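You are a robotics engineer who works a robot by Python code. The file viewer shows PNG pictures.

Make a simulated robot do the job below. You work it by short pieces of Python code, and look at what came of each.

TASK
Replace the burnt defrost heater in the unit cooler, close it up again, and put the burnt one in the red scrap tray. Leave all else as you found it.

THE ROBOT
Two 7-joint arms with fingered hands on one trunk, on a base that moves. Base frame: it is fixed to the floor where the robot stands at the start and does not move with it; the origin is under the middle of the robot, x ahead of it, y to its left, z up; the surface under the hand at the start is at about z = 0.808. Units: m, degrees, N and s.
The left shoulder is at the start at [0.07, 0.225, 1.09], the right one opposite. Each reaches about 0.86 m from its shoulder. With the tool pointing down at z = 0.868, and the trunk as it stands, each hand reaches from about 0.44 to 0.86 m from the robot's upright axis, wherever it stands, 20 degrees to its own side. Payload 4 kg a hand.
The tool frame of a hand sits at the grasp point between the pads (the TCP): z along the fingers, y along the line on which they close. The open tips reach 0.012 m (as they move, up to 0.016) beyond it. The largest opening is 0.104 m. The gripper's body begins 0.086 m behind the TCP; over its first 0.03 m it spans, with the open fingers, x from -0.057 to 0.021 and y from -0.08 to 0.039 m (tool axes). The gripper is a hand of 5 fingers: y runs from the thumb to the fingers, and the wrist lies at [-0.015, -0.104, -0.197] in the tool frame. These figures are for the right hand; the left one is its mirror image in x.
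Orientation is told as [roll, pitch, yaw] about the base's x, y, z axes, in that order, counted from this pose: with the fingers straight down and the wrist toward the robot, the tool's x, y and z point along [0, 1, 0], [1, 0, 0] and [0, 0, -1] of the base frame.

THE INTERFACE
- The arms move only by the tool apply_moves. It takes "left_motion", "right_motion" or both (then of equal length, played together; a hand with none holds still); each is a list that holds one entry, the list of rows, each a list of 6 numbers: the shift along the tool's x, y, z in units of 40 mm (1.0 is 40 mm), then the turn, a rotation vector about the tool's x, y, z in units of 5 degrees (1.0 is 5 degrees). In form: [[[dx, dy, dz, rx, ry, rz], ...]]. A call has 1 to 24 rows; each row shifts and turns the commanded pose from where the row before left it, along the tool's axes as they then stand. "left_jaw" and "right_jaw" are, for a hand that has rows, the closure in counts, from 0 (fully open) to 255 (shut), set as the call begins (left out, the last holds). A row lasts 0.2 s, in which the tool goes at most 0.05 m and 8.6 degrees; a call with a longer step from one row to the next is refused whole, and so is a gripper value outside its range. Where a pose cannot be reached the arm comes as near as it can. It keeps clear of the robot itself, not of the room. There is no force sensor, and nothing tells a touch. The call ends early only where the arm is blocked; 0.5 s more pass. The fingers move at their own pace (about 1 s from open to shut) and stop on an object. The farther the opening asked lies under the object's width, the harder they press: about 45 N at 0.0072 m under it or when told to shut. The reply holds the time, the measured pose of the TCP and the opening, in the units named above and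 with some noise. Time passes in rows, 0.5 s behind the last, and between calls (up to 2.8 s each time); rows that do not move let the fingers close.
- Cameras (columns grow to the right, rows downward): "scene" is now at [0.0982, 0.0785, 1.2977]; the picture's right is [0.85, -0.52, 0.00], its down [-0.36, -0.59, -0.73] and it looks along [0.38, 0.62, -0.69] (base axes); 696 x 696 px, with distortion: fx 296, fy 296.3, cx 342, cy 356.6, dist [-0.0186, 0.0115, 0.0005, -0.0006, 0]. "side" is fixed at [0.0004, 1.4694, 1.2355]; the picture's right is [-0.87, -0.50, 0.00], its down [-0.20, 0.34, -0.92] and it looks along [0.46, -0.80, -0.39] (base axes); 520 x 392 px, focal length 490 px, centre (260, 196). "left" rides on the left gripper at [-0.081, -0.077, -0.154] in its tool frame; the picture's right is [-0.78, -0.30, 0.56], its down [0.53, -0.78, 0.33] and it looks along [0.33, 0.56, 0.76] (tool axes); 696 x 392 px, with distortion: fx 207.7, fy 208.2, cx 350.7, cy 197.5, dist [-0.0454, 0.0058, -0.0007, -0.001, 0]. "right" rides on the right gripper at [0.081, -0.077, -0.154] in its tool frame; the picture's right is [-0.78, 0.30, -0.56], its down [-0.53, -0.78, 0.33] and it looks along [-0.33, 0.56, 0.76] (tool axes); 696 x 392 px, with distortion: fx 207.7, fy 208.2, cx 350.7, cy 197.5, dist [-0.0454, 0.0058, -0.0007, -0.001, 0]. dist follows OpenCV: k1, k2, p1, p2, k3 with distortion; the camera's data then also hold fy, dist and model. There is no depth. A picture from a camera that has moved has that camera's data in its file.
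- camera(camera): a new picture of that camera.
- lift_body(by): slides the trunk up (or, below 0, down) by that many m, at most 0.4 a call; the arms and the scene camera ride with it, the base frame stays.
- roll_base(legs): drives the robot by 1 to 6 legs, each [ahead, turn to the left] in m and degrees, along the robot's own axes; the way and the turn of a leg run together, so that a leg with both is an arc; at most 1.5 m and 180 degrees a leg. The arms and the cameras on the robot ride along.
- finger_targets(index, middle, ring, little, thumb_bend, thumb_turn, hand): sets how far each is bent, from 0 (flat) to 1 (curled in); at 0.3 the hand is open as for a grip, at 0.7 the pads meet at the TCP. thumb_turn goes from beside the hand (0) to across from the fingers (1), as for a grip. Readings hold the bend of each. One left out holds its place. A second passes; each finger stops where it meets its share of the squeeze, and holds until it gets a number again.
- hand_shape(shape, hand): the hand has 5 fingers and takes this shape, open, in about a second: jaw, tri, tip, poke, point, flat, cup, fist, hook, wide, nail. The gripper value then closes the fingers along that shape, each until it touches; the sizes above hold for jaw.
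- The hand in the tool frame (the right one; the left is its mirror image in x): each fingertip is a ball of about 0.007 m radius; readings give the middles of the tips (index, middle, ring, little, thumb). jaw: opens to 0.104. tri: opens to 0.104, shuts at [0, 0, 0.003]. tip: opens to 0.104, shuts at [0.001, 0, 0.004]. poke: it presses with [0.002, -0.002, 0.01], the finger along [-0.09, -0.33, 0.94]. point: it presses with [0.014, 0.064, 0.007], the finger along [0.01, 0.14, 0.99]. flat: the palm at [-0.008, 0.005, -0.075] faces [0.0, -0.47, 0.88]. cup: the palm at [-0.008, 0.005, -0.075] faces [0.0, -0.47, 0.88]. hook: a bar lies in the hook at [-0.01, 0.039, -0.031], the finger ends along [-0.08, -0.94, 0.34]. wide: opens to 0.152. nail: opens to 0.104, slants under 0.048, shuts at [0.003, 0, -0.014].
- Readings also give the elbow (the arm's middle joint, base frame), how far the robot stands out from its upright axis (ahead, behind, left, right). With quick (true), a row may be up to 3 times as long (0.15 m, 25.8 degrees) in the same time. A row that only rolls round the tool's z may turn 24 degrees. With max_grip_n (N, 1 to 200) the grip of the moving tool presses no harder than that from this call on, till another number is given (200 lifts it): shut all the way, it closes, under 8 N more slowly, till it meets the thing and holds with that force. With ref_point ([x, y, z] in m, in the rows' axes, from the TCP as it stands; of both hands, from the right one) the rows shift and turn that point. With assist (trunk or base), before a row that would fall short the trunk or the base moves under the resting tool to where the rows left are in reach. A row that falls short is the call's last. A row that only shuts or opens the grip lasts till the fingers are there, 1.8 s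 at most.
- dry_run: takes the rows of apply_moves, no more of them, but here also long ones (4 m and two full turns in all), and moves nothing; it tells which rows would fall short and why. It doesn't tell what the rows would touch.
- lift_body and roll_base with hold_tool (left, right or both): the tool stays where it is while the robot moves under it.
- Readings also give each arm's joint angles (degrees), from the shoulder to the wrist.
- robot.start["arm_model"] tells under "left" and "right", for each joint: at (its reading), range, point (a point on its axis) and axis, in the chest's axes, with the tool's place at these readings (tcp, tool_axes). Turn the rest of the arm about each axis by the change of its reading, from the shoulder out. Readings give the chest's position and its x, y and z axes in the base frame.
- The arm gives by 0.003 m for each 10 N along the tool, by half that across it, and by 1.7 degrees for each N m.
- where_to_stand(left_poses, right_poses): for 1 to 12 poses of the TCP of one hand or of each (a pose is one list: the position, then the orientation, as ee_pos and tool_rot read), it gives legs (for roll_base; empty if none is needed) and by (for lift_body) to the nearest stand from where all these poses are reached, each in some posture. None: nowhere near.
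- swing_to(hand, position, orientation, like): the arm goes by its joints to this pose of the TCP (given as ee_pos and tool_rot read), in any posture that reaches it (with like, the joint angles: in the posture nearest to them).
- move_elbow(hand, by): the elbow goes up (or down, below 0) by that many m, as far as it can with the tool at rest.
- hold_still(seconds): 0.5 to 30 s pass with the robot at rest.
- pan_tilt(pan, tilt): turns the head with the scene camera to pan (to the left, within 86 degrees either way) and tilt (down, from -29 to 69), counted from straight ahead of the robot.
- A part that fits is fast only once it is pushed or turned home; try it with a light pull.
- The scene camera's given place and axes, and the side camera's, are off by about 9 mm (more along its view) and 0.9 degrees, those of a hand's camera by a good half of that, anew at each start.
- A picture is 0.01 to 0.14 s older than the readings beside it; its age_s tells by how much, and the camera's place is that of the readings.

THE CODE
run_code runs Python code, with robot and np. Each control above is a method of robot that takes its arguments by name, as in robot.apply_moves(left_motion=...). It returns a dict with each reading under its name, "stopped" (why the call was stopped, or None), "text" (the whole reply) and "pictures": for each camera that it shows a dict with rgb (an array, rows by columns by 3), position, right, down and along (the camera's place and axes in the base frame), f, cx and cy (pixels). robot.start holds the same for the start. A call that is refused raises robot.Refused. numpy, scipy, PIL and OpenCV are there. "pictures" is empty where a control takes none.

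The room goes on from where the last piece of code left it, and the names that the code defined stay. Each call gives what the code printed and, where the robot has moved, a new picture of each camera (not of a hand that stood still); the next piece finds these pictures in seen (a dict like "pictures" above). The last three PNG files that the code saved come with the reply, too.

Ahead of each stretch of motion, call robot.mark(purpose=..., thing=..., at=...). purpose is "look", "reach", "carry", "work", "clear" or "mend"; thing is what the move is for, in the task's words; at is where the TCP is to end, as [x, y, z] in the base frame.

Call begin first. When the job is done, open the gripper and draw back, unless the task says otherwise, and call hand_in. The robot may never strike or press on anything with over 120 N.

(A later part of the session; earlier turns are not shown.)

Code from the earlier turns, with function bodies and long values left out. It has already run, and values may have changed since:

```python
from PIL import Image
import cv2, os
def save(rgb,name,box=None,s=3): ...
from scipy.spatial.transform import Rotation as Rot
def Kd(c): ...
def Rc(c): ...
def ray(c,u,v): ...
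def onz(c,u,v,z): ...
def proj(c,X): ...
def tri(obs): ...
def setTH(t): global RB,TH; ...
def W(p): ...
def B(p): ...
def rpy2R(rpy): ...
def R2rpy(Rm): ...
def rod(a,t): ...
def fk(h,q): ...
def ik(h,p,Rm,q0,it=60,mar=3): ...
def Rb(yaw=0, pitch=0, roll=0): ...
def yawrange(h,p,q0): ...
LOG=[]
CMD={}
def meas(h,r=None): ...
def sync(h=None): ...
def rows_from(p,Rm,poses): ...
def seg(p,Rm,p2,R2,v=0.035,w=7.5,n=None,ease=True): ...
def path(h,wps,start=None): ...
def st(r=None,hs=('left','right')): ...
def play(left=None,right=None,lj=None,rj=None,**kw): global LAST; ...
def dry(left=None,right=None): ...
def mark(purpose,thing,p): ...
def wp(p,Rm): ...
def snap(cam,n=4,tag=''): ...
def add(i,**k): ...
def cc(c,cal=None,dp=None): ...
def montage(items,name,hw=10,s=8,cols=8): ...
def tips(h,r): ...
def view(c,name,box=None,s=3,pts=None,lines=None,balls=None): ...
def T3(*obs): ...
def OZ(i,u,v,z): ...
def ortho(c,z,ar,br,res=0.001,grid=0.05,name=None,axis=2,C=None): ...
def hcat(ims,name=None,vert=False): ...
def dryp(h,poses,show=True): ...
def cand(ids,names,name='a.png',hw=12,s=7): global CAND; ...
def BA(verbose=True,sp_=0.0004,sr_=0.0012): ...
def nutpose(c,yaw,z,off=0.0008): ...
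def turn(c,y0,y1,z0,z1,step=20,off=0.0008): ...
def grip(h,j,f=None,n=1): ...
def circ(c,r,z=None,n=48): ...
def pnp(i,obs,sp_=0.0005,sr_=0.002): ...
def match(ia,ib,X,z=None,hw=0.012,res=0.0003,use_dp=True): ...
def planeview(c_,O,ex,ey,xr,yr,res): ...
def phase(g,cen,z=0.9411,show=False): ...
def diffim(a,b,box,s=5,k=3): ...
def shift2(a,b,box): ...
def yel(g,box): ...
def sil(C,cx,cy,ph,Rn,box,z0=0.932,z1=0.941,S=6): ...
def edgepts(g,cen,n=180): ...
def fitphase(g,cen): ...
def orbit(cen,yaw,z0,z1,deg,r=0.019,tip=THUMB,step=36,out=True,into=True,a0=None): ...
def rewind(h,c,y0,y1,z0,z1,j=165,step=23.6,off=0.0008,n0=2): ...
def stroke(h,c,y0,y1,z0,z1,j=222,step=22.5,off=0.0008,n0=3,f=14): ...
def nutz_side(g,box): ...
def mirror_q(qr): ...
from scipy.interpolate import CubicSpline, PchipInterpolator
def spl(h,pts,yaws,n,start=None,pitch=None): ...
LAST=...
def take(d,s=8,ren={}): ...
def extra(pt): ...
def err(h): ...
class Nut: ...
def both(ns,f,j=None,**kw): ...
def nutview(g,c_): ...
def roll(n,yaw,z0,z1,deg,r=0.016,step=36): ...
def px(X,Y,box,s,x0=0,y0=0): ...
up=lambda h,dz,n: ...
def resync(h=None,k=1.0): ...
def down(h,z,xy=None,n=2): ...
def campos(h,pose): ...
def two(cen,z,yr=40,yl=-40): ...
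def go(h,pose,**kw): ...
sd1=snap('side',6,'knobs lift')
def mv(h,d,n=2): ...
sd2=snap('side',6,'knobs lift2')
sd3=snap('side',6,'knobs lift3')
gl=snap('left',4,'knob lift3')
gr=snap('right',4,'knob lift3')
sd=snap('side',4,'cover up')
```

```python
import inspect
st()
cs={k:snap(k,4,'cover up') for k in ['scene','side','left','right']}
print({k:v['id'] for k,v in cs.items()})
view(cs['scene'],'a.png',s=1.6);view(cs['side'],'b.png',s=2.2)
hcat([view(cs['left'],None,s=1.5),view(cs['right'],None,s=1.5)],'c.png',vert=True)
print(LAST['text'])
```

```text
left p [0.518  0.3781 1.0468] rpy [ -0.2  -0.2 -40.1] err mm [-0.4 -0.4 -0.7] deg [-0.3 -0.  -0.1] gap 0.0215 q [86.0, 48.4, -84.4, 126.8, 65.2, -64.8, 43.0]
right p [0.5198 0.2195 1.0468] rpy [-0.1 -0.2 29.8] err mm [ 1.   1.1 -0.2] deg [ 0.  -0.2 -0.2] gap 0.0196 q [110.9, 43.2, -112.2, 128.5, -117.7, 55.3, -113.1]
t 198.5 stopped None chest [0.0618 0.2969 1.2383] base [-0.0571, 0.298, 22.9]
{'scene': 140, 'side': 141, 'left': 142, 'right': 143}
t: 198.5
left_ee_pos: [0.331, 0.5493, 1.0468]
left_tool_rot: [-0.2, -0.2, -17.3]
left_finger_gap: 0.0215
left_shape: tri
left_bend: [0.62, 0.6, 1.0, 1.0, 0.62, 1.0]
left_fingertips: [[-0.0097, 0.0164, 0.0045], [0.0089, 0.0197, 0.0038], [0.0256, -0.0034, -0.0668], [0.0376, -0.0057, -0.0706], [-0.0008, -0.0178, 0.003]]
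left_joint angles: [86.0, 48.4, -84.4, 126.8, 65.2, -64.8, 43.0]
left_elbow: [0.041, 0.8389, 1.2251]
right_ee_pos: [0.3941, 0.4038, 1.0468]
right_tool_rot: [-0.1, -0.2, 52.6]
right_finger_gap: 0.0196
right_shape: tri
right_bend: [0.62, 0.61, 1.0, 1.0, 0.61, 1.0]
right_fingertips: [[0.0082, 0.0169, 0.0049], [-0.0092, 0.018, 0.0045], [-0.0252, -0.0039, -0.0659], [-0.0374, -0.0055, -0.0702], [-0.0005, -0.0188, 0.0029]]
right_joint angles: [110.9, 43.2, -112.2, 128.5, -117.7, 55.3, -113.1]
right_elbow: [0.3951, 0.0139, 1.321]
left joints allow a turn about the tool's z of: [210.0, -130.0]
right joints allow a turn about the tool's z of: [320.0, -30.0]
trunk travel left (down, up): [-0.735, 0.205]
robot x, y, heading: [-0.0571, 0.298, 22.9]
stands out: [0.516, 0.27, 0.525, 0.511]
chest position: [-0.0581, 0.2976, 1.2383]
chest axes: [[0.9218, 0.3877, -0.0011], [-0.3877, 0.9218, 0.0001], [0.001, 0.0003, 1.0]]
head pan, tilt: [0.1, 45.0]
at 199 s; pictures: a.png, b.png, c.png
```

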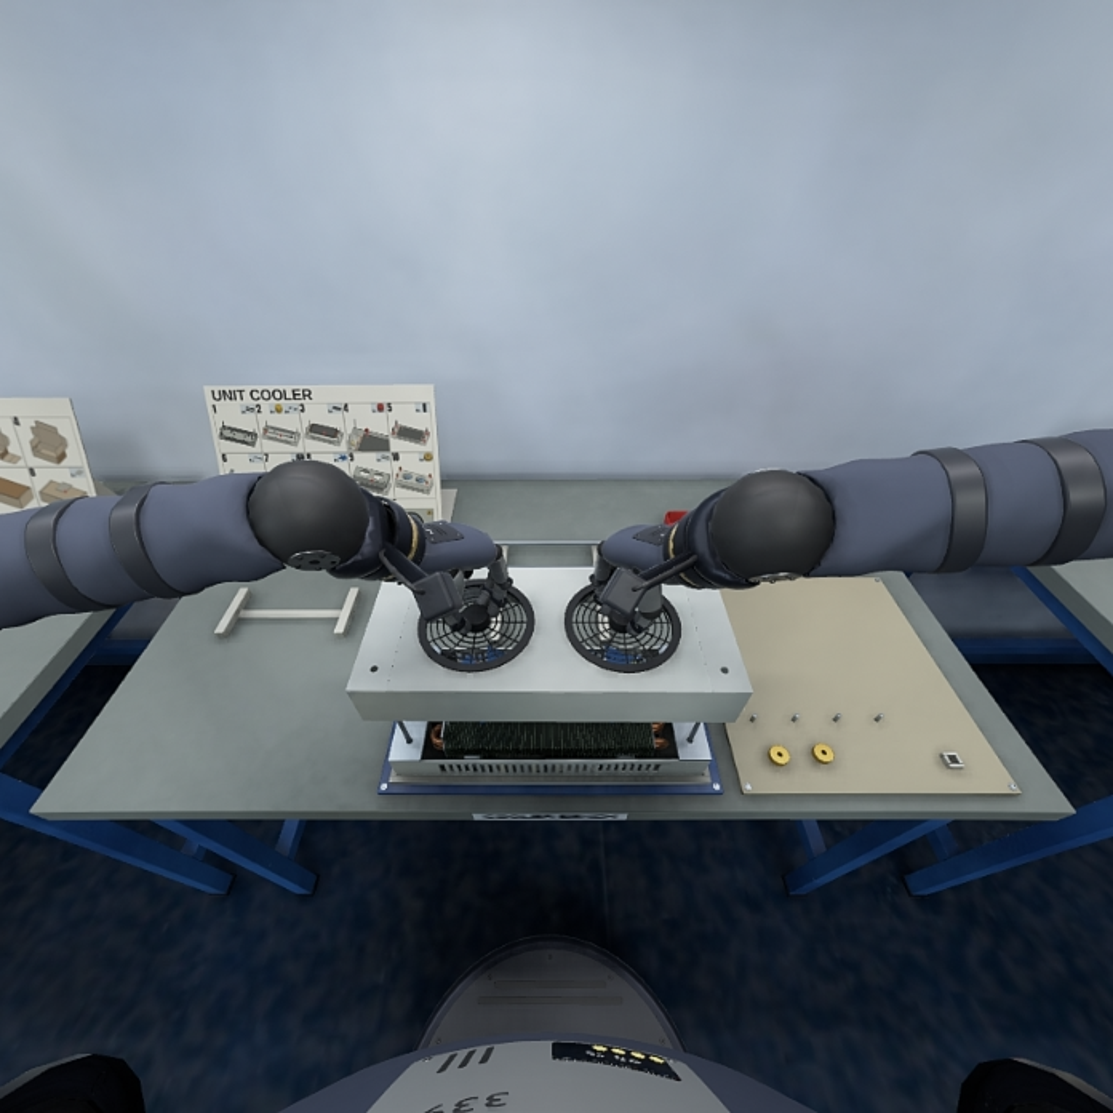

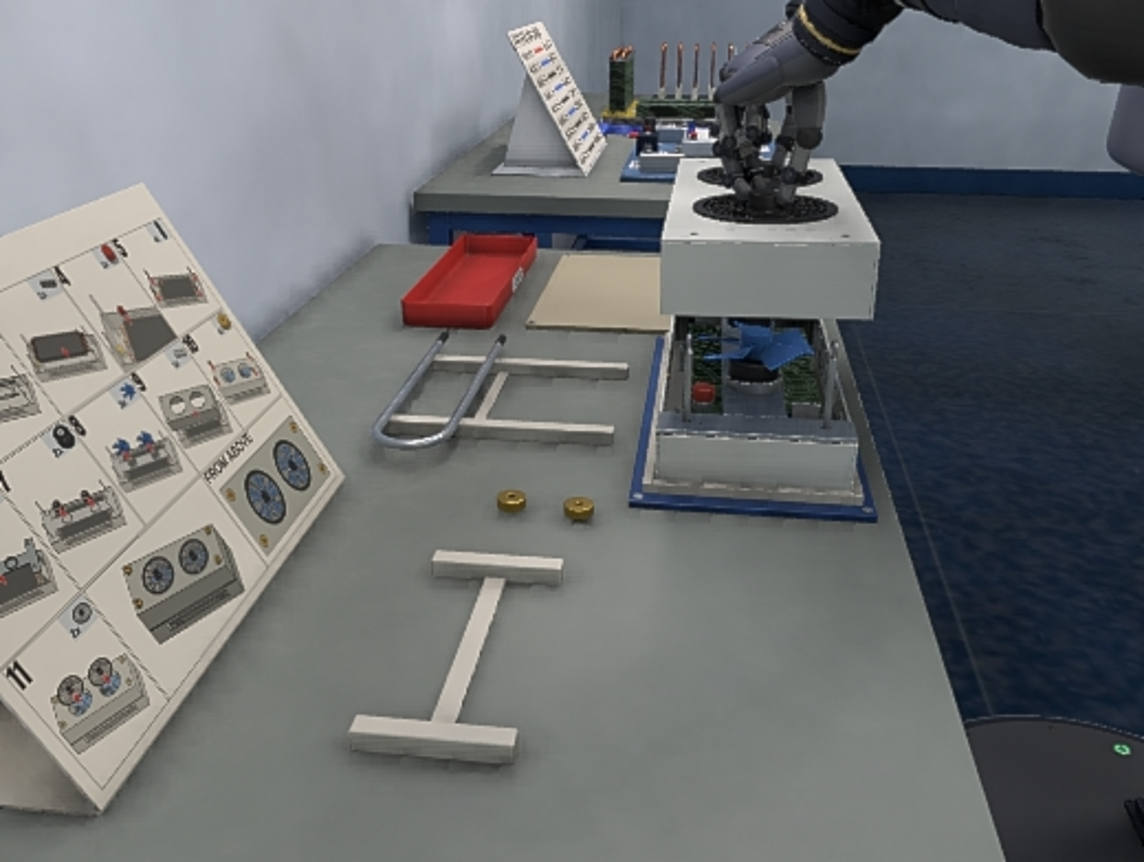

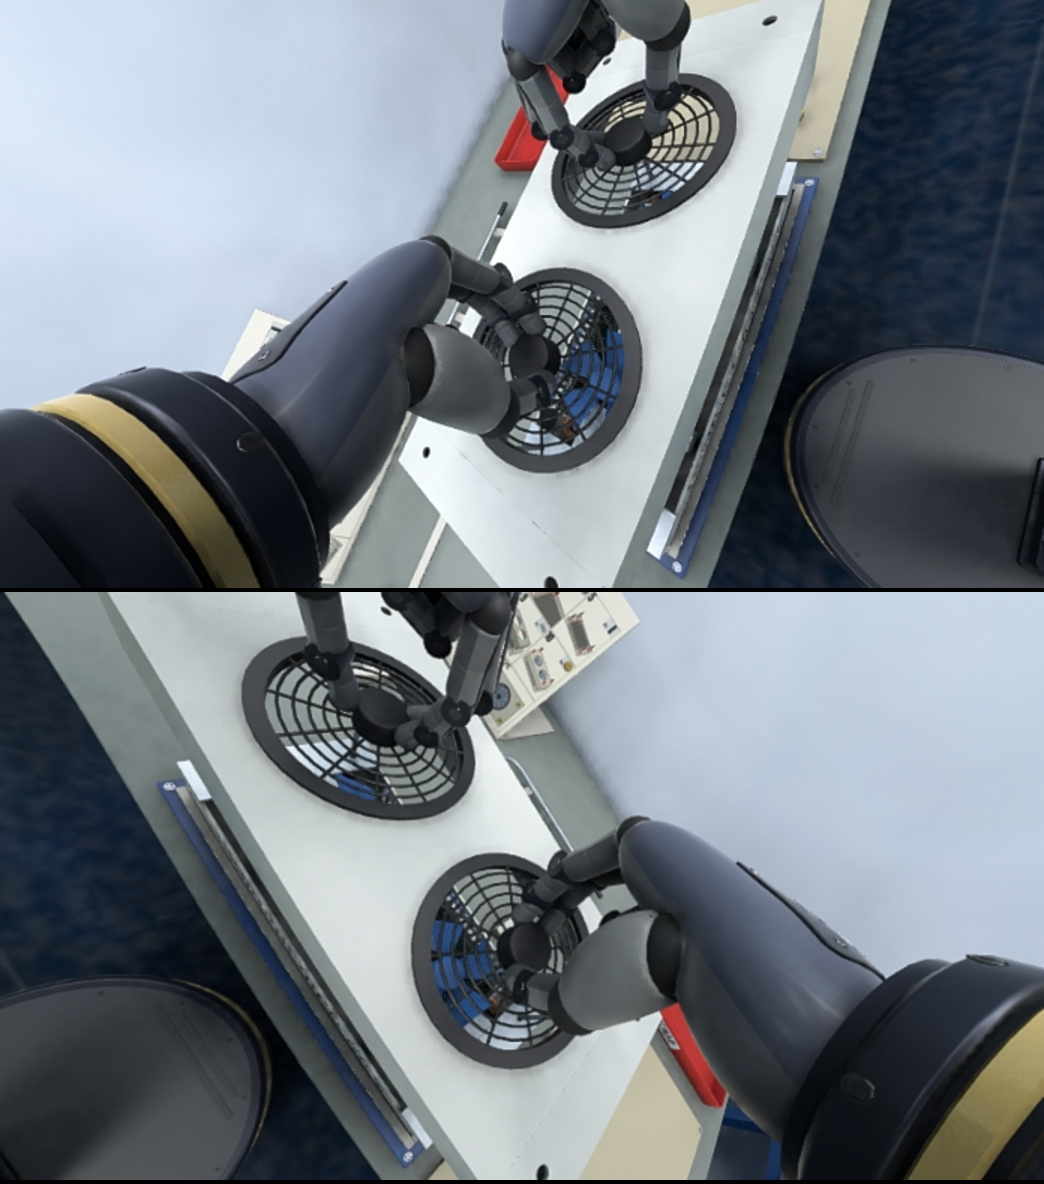

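```python
def Rz(d): return Rot.from_euler('z',d,degrees=True).as_matrix()
def basep(r=None):
    r=r or LAST;x,y,hd=r['robot x, y, heading'];return B([x,y,0]),hd-22.8
def rigid(hs,c0,c1,dyaw,n,start=None,ease=False):
    "both hands rigidly: point c0 -> c1 with yaw change"
    out={}
    for h in hs:
        p,Rm=(start or CMD)[h];L_=[]
        for s in np.arange(1,n+1)/n:
            if ease: s=0.5*s+0.5*(1-np.cos(np.pi*s))/2
            Q=Rz(dyaw*s);L_.append((np.array(c0)+(np.array(c1)-np.array(c0))*s+Q@(p-np.array(c0)),Q@Rm))
        out[h]=L_
    return out
bp,_=basep()
c0=(CMD['left'][0]+CMD['right'][0])/2
for th in [12,16,20]:
    tgt=np.array([0.52,0.75,c0[2]]);t_=bp+Rz(-th)@(tgt-bp)
    o=rigid(['left','right'],c0,t_,-th,12)
    e={h:o[h][-1] for h in o}
    o2=rigid(['left','right'],t_,t_+[0,0,0.882-c0[2]],0,6,start=e)
    r=robot.dry_run(left_motion=[rows_from(*CMD['left'],o['left']+o2['left'])],right_motion=[rows_from(*CMD['right'],o['right']+o2['right'])])
    print(th,r['text'][:900]);print()
```

```text
12 right hand would fall short: row 12, 14, 15, 16, 17, 18 (row 12: the arm would meet the robot's body; short by 0.004 m and 0.0 degrees; no clear posture reaches the last pose from here; it does with the tool turned by [30.0, -2.0, 0.0] degrees about the base axes; with assist the robot looks for a place from which the rows are in reach)
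left fingertips at the last pose, as now bent (base frame): [[0.301, 0.891, 0.879], [0.313, 0.905, 0.879], [0.3, 0.931, 0.949], [0.304, 0.942, 0.954], [0.276, 0.914, 0.88]]
right fingertips at the last pose, as now bent (base frame): [[0.328, 0.768, 0.876], [0.34, 0.755, 0.877], [0.334, 0.729, 0.947], [0.34, 0.719, 0.951], [0.307, 0.737, 0.878]]

16 every row is in reach
left fingertips at the last pose, as now bent (base frame): [[0.342, 0.865, 0.879], [0.354, 0.878, 0.879], [0.343, 0.905, 0.949], [0.348, 0.916, 0.954], [0.318, 0.89, 0.88]]
right fingertips at the last pose, as now bent (base frame): [[0.359, 0.74, 0.876], [0.371, 0.726, 0.877], [0.363, 0.7, 0.947], [0.369, 0.69, 0.951], [0.337, 0.71, 0.878]]

20 every row is in reach
left fingertips at the last pose, as now bent (base frame): [[0.381, 0.835, 0.879], [0.394, 0.847, 0.879], [0.384, 0.875, 0.949], [0.39, 0.886, 0.954], [0.358, 0.862, 0.88]]
right fingertips at the last pose, as now bent (base frame): [[0.39, 0.71, 0.876], [0.4, 0.695, 0.877], [0.39, 0.67, 0.947], [0.395, 0.659, 0.951], [0.365, 0.682, 0.878]]
at 199 s; pictures: scene, side
```

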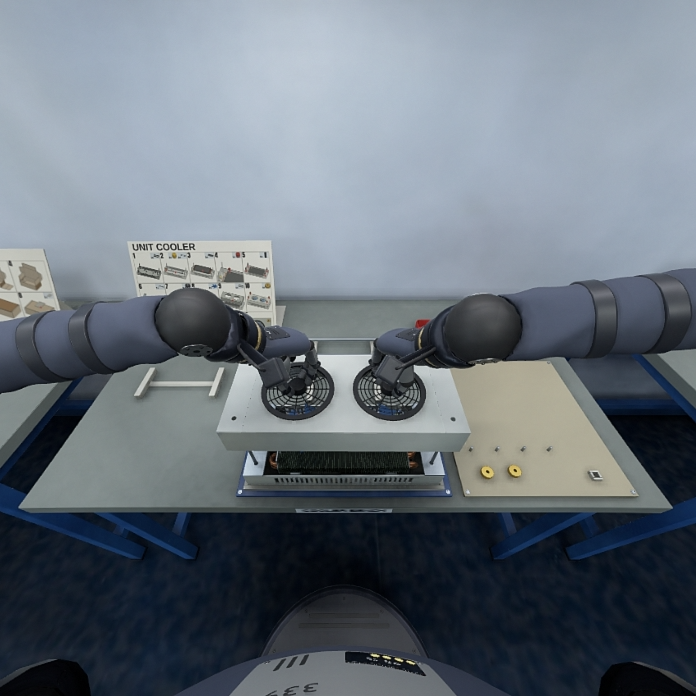

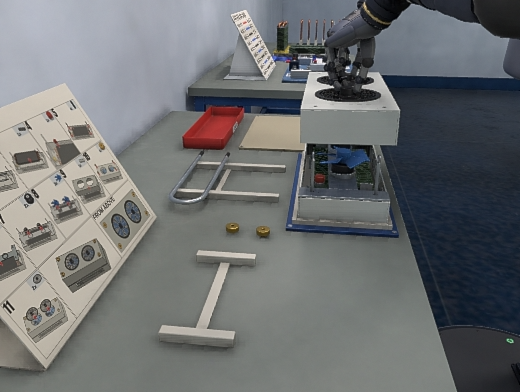

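```python
def base(legs,hold=None):
    global LAST
    b0,h0=basep();e0={h:(meas(h),CMD[h]) for h in CMD}
    kw={} if hold is None else dict(hold_tool=hold)
    LAST=robot.roll_base(legs=legs,**kw)
    b1,h1=basep();Q=Rz(h1-h0)
    for h in CMD:
        if hold in (h,'both'): continue
        p,Rm=CMD[h];CMD[h]=(b1+Q@(p-b0),Q@Rm)
    print('base',b1,h1,LAST['stopped'])
mark('carry','cover',[0.52,0.83,0.882])
base([[0,18]]);st()
```

```text
base [0.064  0.2991 0.    ] 18.099999999999998 None
left p [0.4706 0.5172 1.0469] rpy [ -0.2  -0.1 -22.3] err mm [-1.4 -0.3 -0.6] deg [-0.2 -0.  -0.3] gap 0.0215 q [86.7, 48.3, -85.2, 126.6, 65.5, -64.4, 42.8]
right p [0.5212 0.3656 1.0449] rpy [ 0.1  0.  48.3] err mm [-0.7  0.2 -2.1] deg [0.1 0.1 0.3] gap 0.0196 q [110.8, 43.2, -112.3, 128.3, -117.6, 54.8, -113.7]
t 200.5 stopped None chest [0.0606 0.2998 1.2405] base [-0.0569, 0.3005, 40.9]
at 201 s; pictures: scene, right, left, side
```

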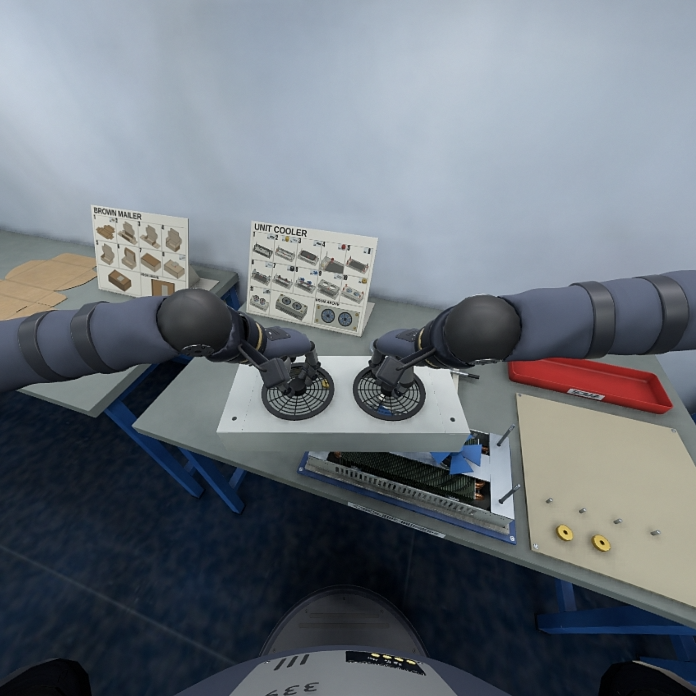

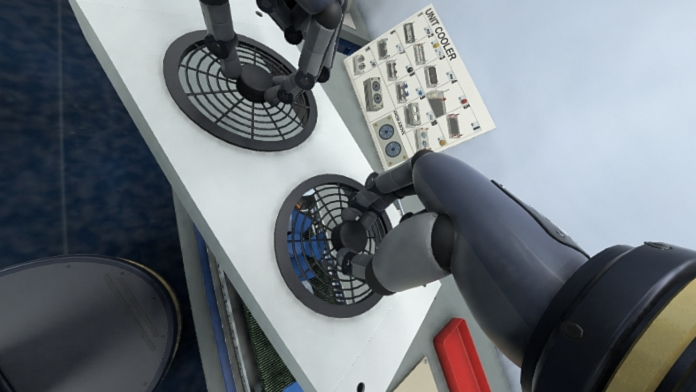

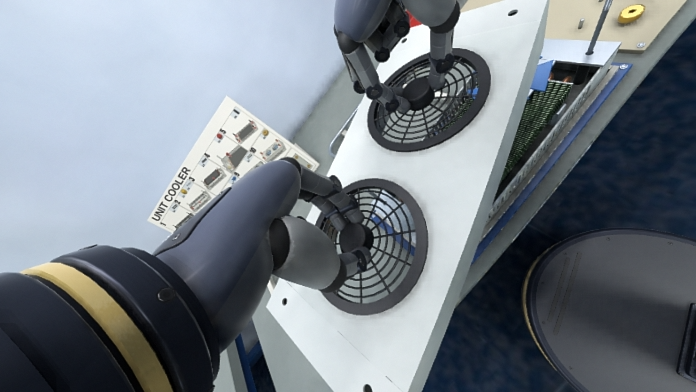

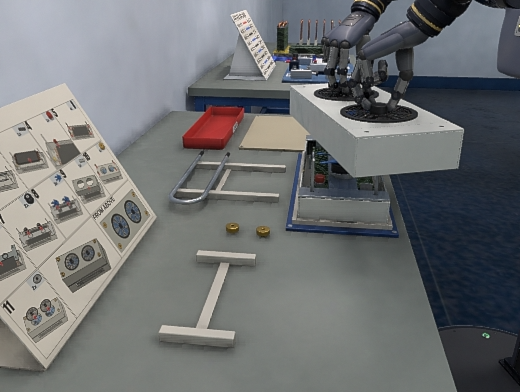

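```python
c0=(CMD['left'][0]+CMD['right'][0])/2
H2=['left','right']
def rigid_path(hs,c0,pts,yaws,n):
    Pn=np.array([c0]+[np.array(p,float) for p in pts]);s=np.r_[0,np.cumsum(np.linalg.norm(np.diff(Pn,axis=0),axis=1))];s/=s[-1]
    f=PchipInterpolator(s,Pn);g=PchipInterpolator(s,[0]+list(yaws))
    u=np.arange(1,n+1)/n;u=0.55*u+0.45*(1-np.cos(np.pi*u))/2
    return {h:[(f(t)+Rz(float(g(t)))@(CMD[h][0]-c0),Rz(float(g(t)))@CMD[h][1]) for t in u] for h in hs}
o=rigid_path(H2,c0,[[0.515,0.66,c0[2]],[0.52,0.735,1.03],[0.52,0.75,0.98],[0.52,0.75,0.892]],[-15,-18.1,-18.1,-18.1],18)
r=dry(**o)
if 'every row' in r['text']:
    play(**o);st()
    sd=snap('side',4,'cover near bench');view(sd,'a.png',s=2)
```

```text
every row is in reach
left fingertips at the last pose, as now bent (base frame): [[0.172, 0.951, 0.888], [0.18, 0.967, 0.888], [0.162, 0.99, 0.958], [0.164, 1.002, 0.963], [0.142, 0.969, 0.889]]
right fingertips at the last pose, as now bent (base frame): [[0.22, 0.837, 0.887], [0.235, 0.827, 0.888], [0.235, 0.8, 0.958], [0.243, 0.791, 0.962], [0.207, 0.803, 0.889]]
left p [0.521  0.8273 0.8909] rpy [ -0.4   0.  -40.6] err mm [ 1.  -2.8 -1.4] deg [-0.3  0.3 -0.5] gap 0.0222 q [65.5, 55.4, -77.5, 64.6, 114.6, -56.2, -63.6]
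right p [0.5187 0.6712 0.8898] rpy [ 0.2  0.1 30.2] err mm [-1.3  1.3 -1.9] deg [0.1 0.2 0.3] gap 0.0196 q [73.2, -15.3, -97.5, 60.7, -139.4, 67.3, -103.1]
t 204.5 stopped None chest [0.0616 0.2999 1.2418] base [-0.0569, 0.3005, 40.9]
at 205 s; pictures: scene, right, left, side, a.png
```

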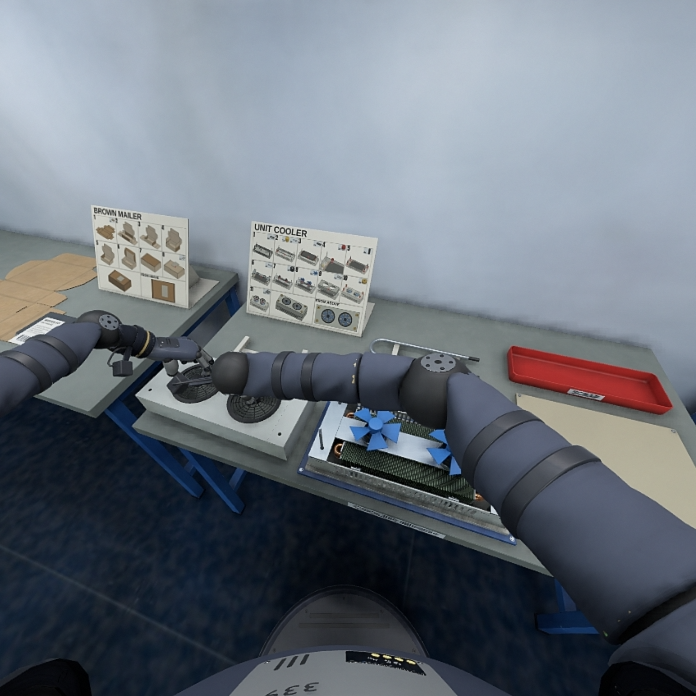

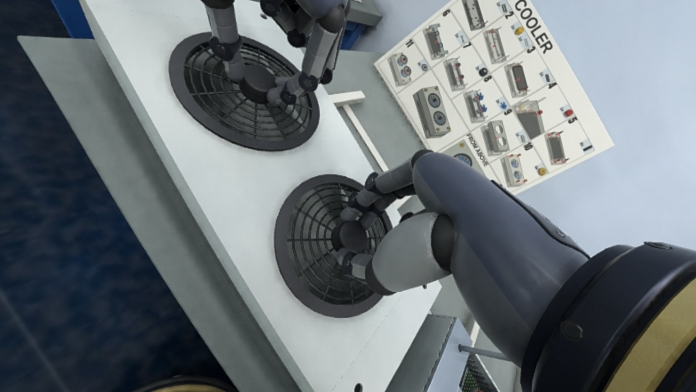

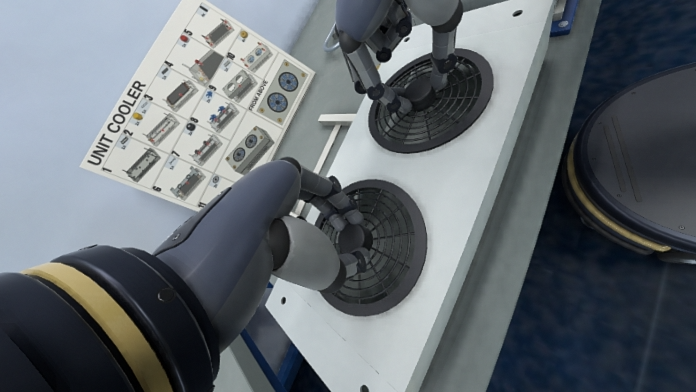

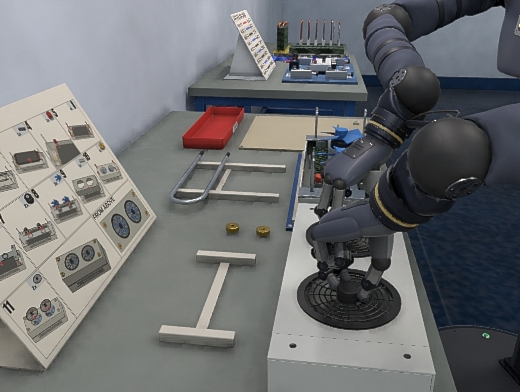

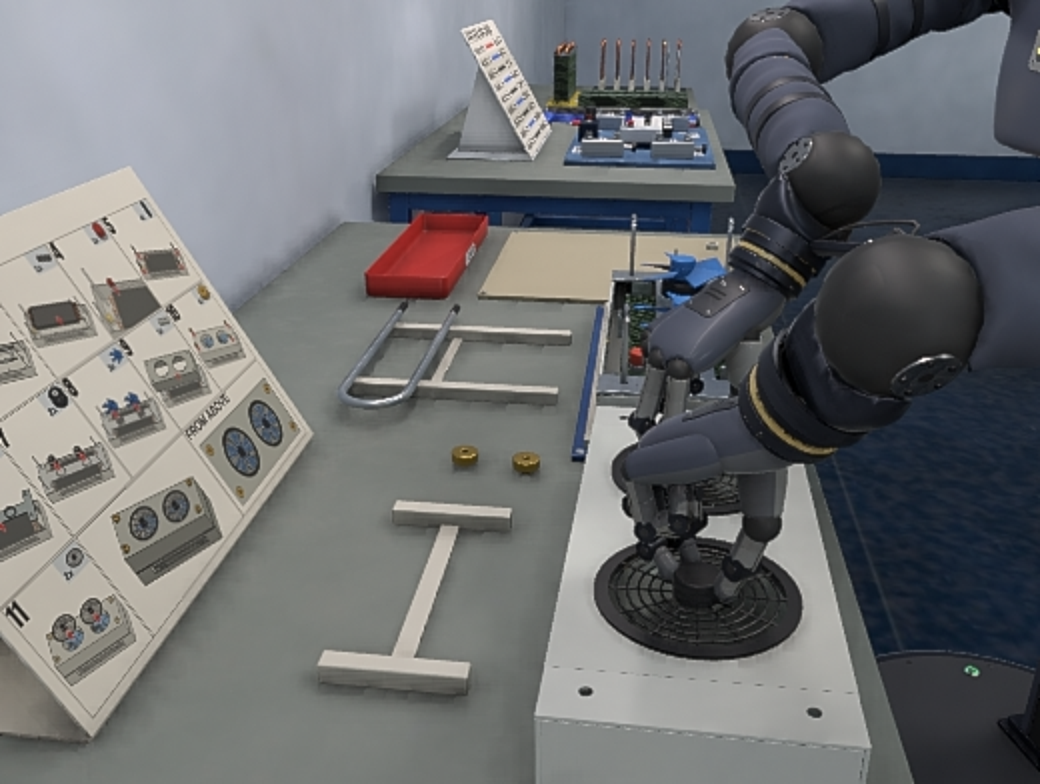

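```python
play(left=up('left',-0.0098,2),right=up('right',-0.0092,2));st()
ids=[snap(k,4,'cover down')['id'] for k in ['scene','side','left','right']];print(ids)
COVER_DOWN={h:meas(h) for h in H2};COVER_CMD=dict(CMD)
hcat([view(LOG[ids[2]],None,s=1.5),view(LOG[ids[3]],None,s=1.5)],'c.png',vert=True)
```

```text
left p [0.5191 0.8272 0.8816] rpy [ -0.4  -0.1 -40.5] err mm [-0.8 -2.9 -0.9] deg [-0.4  0.2 -0.4] gap 0.0223 q [64.5, 54.7, -77.3, 63.6, 114.7, -55.5, -64.4]
right p [0.5179 0.6703 0.8813] rpy [ 0.1 -0.1 30.1] err mm [-2.2  0.3 -1.2] deg [ 0.1 -0.   0.2] gap 0.0196 q [72.5, -15.5, -98.2, 59.8, -140.0, 66.3, -102.8]
t 205.3 stopped None chest [0.0613 0.2998 1.2418] base [-0.0569, 0.3005, 40.9]
[145, 146, 147, 148]
at 205 s; pictures: scene, right, left, side, c.png
```

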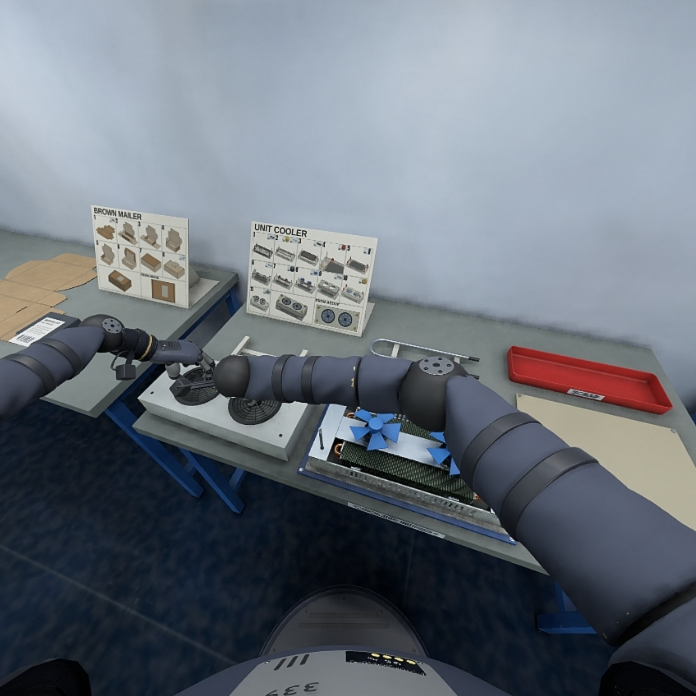

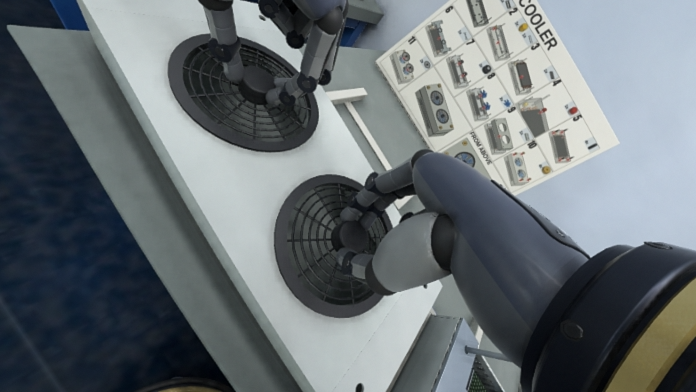

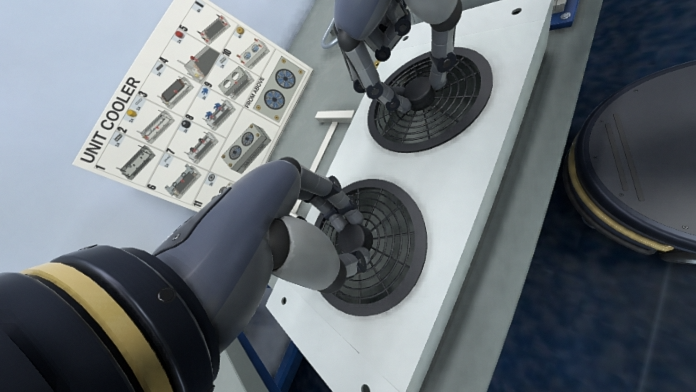

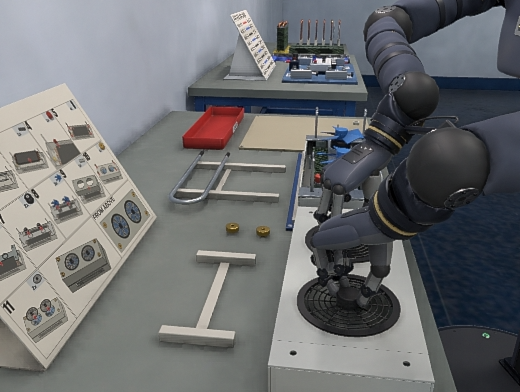

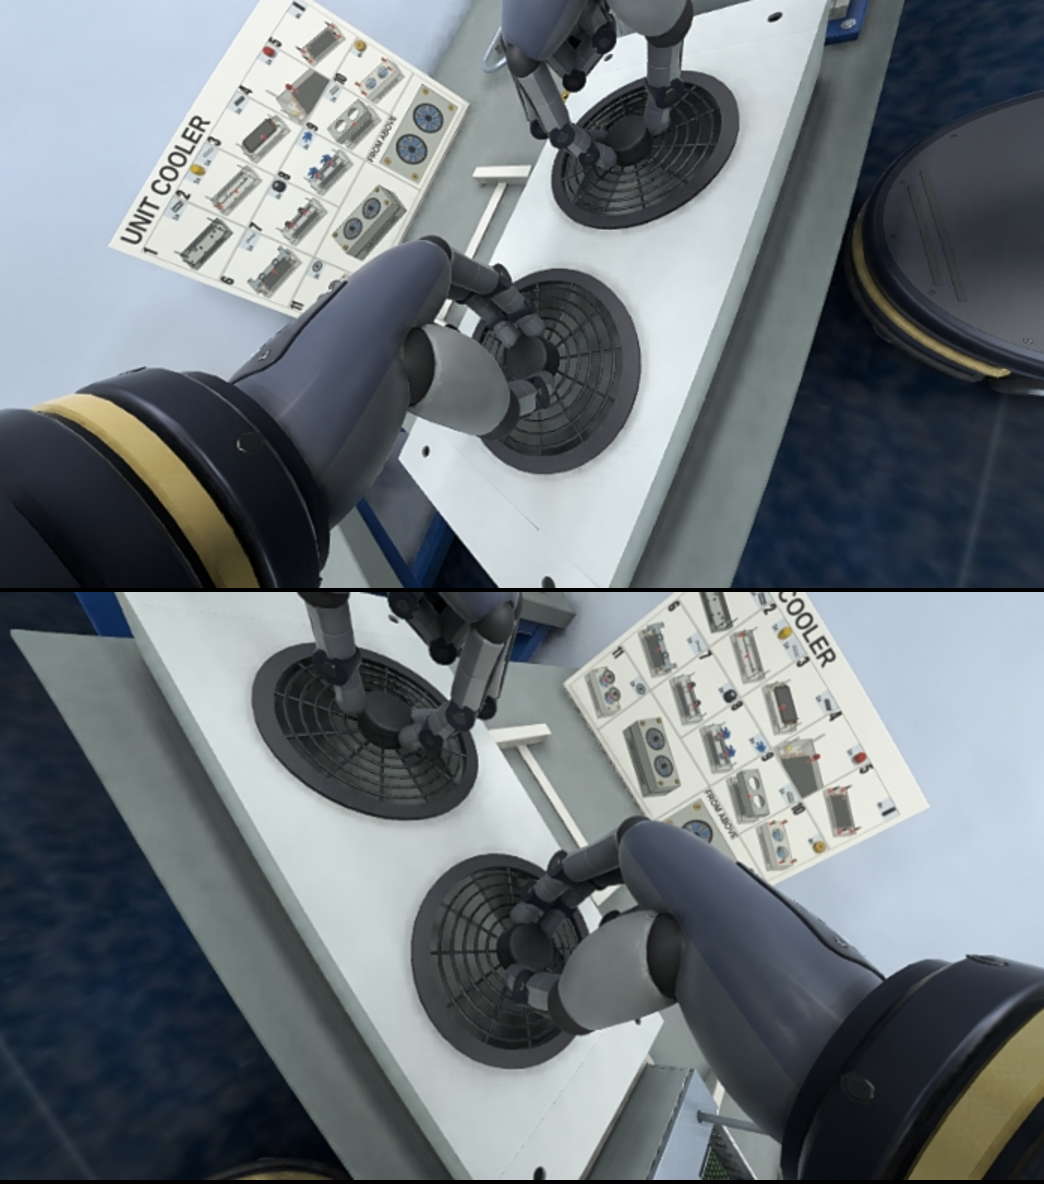

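```python
cl=snap('left',12,'card');cr=snap('right',12,'card')
def rectify(c,quad,size):
    K,d=Kd(c);q=cv2.undistortPoints(np.array(quad,'f4').reshape(-1,1,2),K,np.array(d)).reshape(-1,2)
    Hm=cv2.getPerspectiveTransform(np.array([[0,0],[size[0],0],[size[0],size[1]],[0,size[1]]],'f4'),q.astype('f4'))
    u,v=np.meshgrid(np.arange(size[0]),np.arange(size[1]));P_=cv2.perspectiveTransform(np.stack([u,v],-1).astype('f4').reshape(-1,1,2),Hm).reshape(-1,2)
    x,y=P_.T;r2=x*x+y*y;f=1+d[0]*r2+d[1]*r2*r2
    xd=x*f+2*d[2]*x*y+d[3]*(r2+2*x*x);yd=y*f+d[2]*(r2+2*y*y)+2*d[3]*x*y
    return Image.fromarray(cv2.remap(c['rgb'],(K[0,0]*xd+K[0,2]).reshape(u.shape).astype('f4'),(K[1,1]*yd+K[1,2]).reshape(u.shape).astype('f4'),cv2.INTER_LANCZOS4))
rectify(cl,[[72,163],[184,-18],[313,69],[222,222]],(1400,1050)).save('a.png')
rectify(cr,[[500,-45],[620,143],[490,205],[375,60]],(1400,1050)).save('b.png')
```

```text
at 205 s; pictures: a.png, b.png
```

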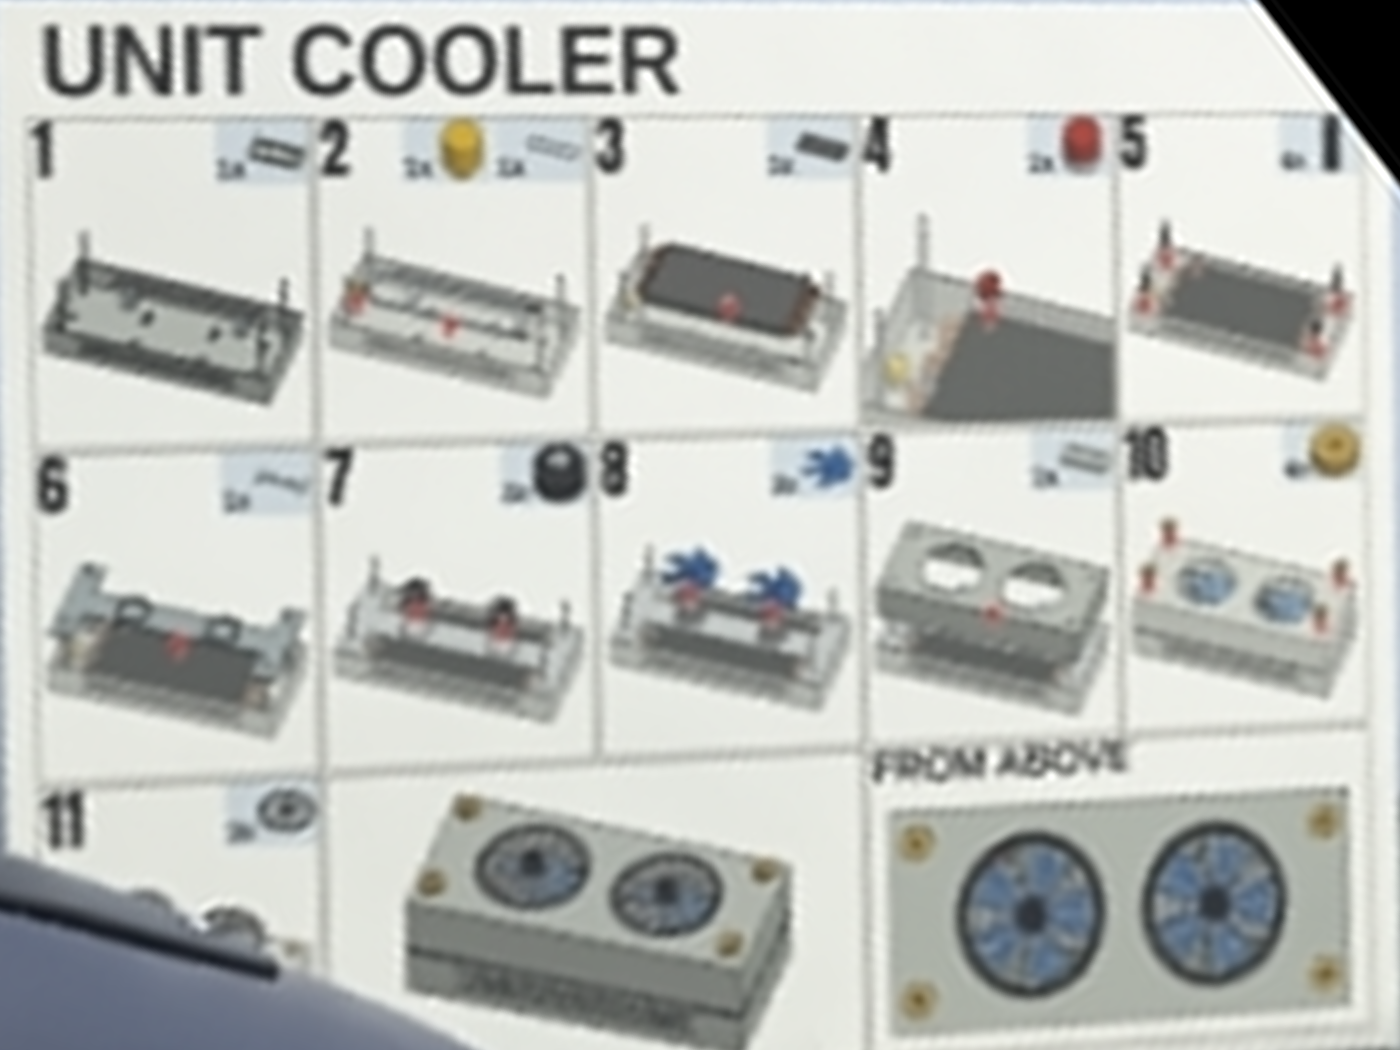

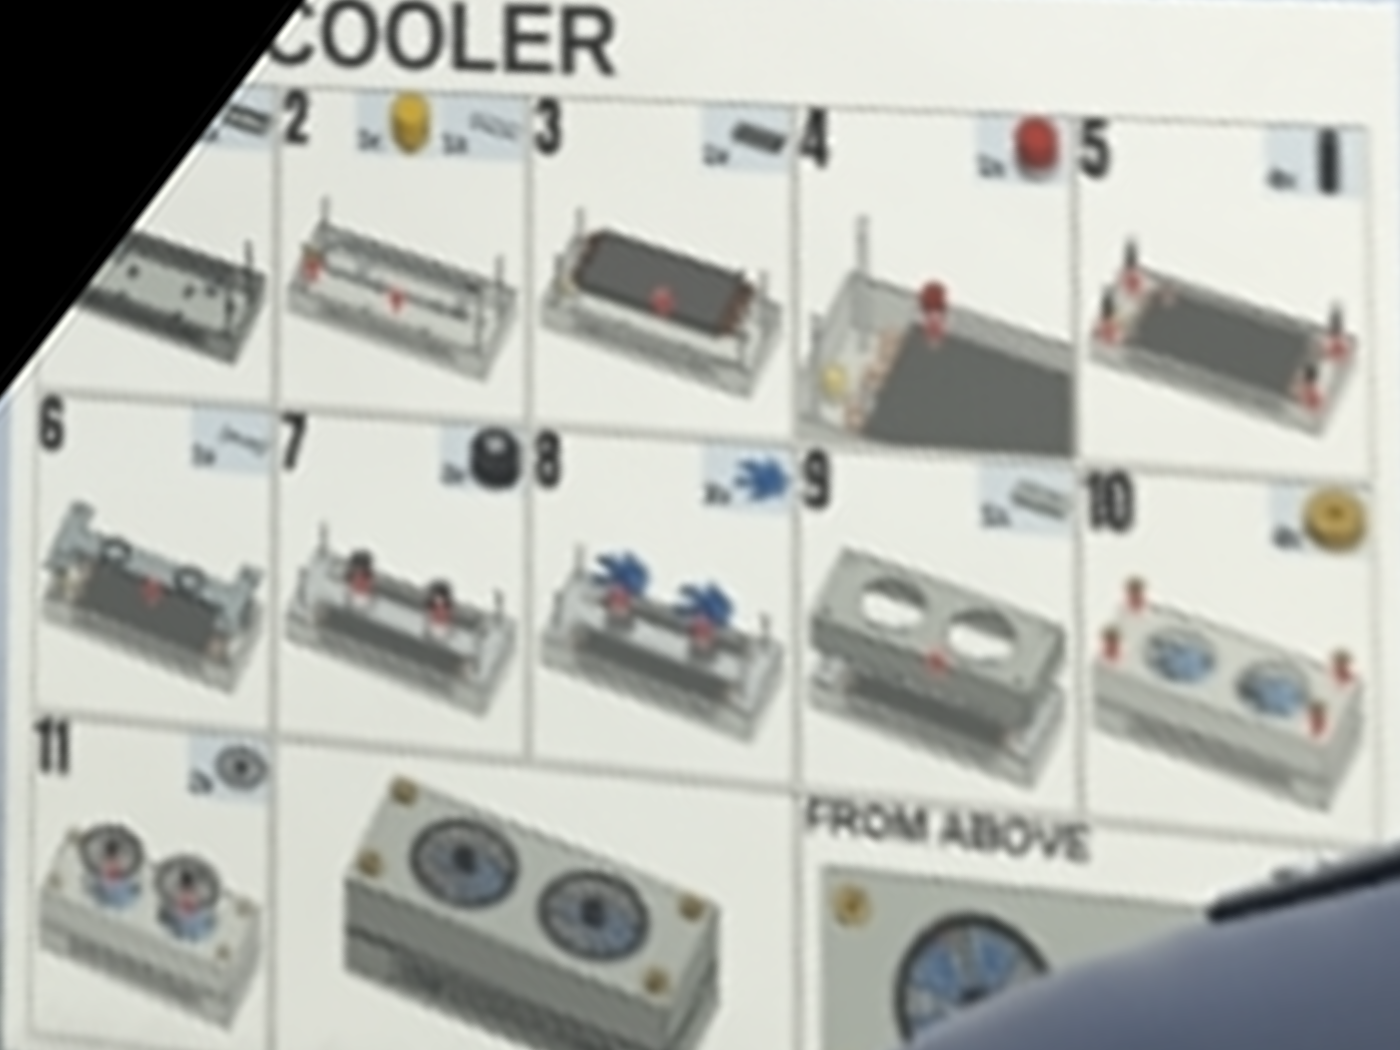

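```python
mark('clear','cover',[0.52,0.52,1.03])
play(left=[CMD['left']]*2,right=[CMD['right']]*2,lj=150,rj=150)
pl,pr=CMD['left'][0],CMD['right'][0]
Lp=spl('left',[pl+[0,0,0.04],pl+[0,-0.02,0.11],[0.52,0.70,1.02],[0.52,0.52,1.02]],[-40,-40,-30,-20],20)
Rp=spl('right',[pr+[0,0,0.04],pr+[0,-0.02,0.11],[0.52,0.55,1.02],[0.52,0.10,1.02]],[30,30,25,15],20)
r=dry(left=Lp,right=Rp)
if 'every row' in r['text']:
    play(left=Lp,right=Rp);st()
    ids=[snap(k,6,'open')['id'] for k in ['scene','side','left','right']];print(ids)
    view(LOG[ids[0]],'a.png',(260,340,560,560),4)
    hcat([view(LOG[ids[2]],None,s=1.7),view(LOG[ids[3]],None,s=1.7)],'c.png',vert=True)
    view(LOG[ids[1]],'b.png',(260,90,420,250),6)
```

```text
right hand would fall short: row 18, 19 (row 18: joint 4 at its end (1 is at the shoulder); short by 0.035 m and 2.0 degrees; the last pose is in reach with the trunk moved by 0.05 m; with assist the robot looks for a place from which the rows are in reach)
left fingertips at the last pose, as now bent (base frame): [[0.305, 0.671, 1.016], [0.305, 0.688, 1.016], [0.269, 0.704, 1.076], [0.267, 0.715, 1.083], [0.248, 0.677, 1.017]]
right fingertips at the last pose, as now bent (base frame): [[0.457, 0.319, 1.015], [0.468, 0.305, 1.016], [0.451, 0.271, 1.075], [0.456, 0.261, 1.081], [0.417, 0.275, 1.016]]
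at 207 s; pictures: scene, right, left, side
```

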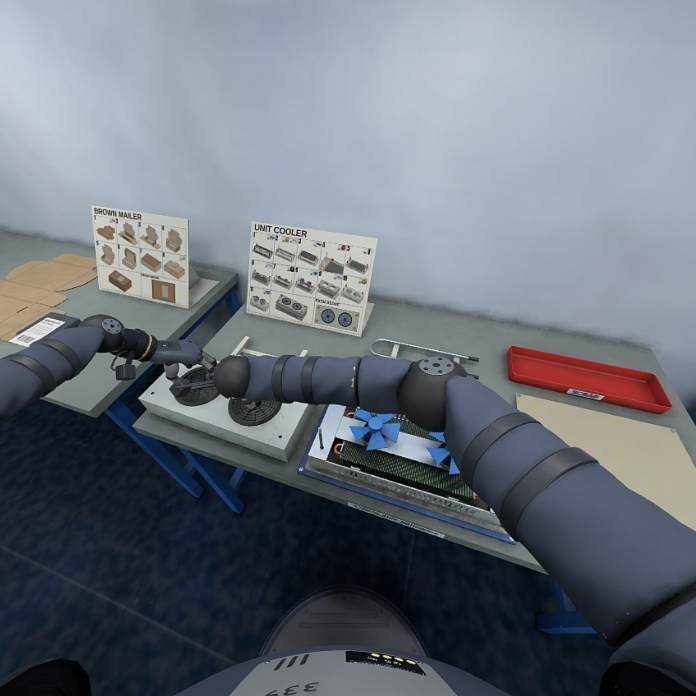

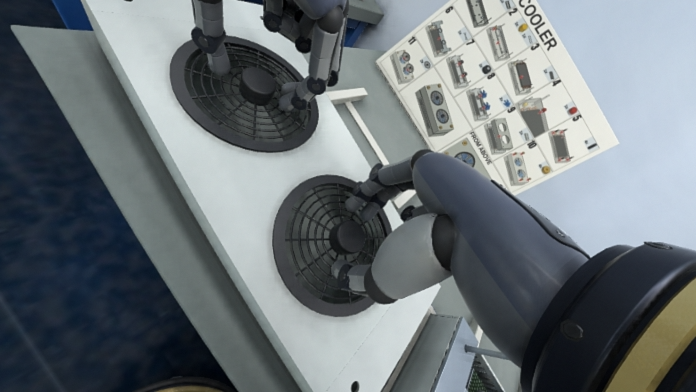

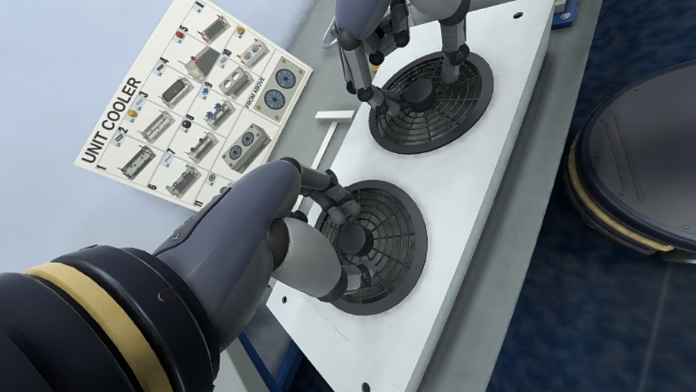

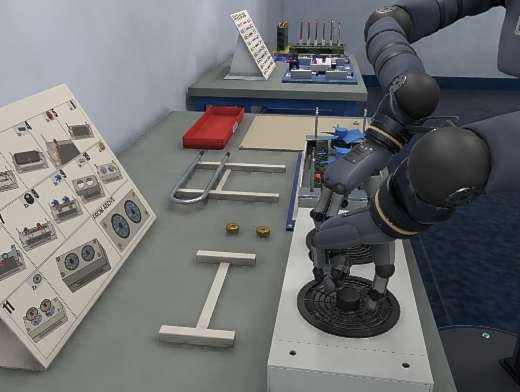

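```python
Lp=spl('left',[pl+[0,0,0.04],pl+[0,-0.02,0.11],[0.52,0.70,1.01],[0.52,0.52,1.01]],[-40,-40,-30,-20],18)
Rp=spl('right',[pr+[0,0,0.04],pr+[0.005,-0.02,0.11],[0.55,0.55,1.01],[0.61,0.30,1.01],[0.62,0.13,1.0]],[30,30,25,20],18)
r=dry(left=Lp,right=Rp)
if 'every row' in r['text']:
    play(left=Lp,right=Rp);st()
    ids=[snap(k,6,'open')['id'] for k in ['scene','side','left','right']];print(ids)
    view(LOG[ids[0]],'a.png',(260,340,560,560),4)
    hcat([view(LOG[ids[2]],None,s=1.7),view(LOG[ids[3]],None,s=1.7)],'c.png',vert=True)
    view(LOG[ids[1]],'b.png',(260,90,420,250),6)
```

```text
every row is in reach
left fingertips at the last pose, as now bent (base frame): [[0.305, 0.671, 1.007], [0.305, 0.688, 1.006], [0.269, 0.704, 1.066], [0.267, 0.715, 1.073], [0.248, 0.678, 1.007]]
right fingertips at the last pose, as now bent (base frame): [[0.536, 0.387, 0.995], [0.548, 0.374, 0.996], [0.533, 0.338, 1.055], [0.539, 0.329, 1.061], [0.5, 0.339, 0.996]]
left p [0.5202 0.5188 1.0101] rpy [ -0.2   0.2 -20.2] err mm [ 0.2 -1.2  0.1] deg [-0.1  0.3 -0.2] gap 0.0433 q [83.5, 42.9, -88.2, 116.3, 61.2, -60.4, 41.6]
right p [0.6205 0.1295 0.9989] rpy [-0.1 -0.2 20.5] err mm [ 0.5 -0.5 -1.1] deg [-0.  -0.2  0.5] gap 0.0443 q [80.9, 81.7, -88.8, 124.5, -123.3, 57.6, -130.0]
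t 211.2 stopped None chest [0.0611 0.2994 1.2399] base [-0.0569, 0.3005, 40.9]
[151, 152, 153, 154]
at 211 s; pictures: scene, right, left, side, a.png, c.png, b.png
```

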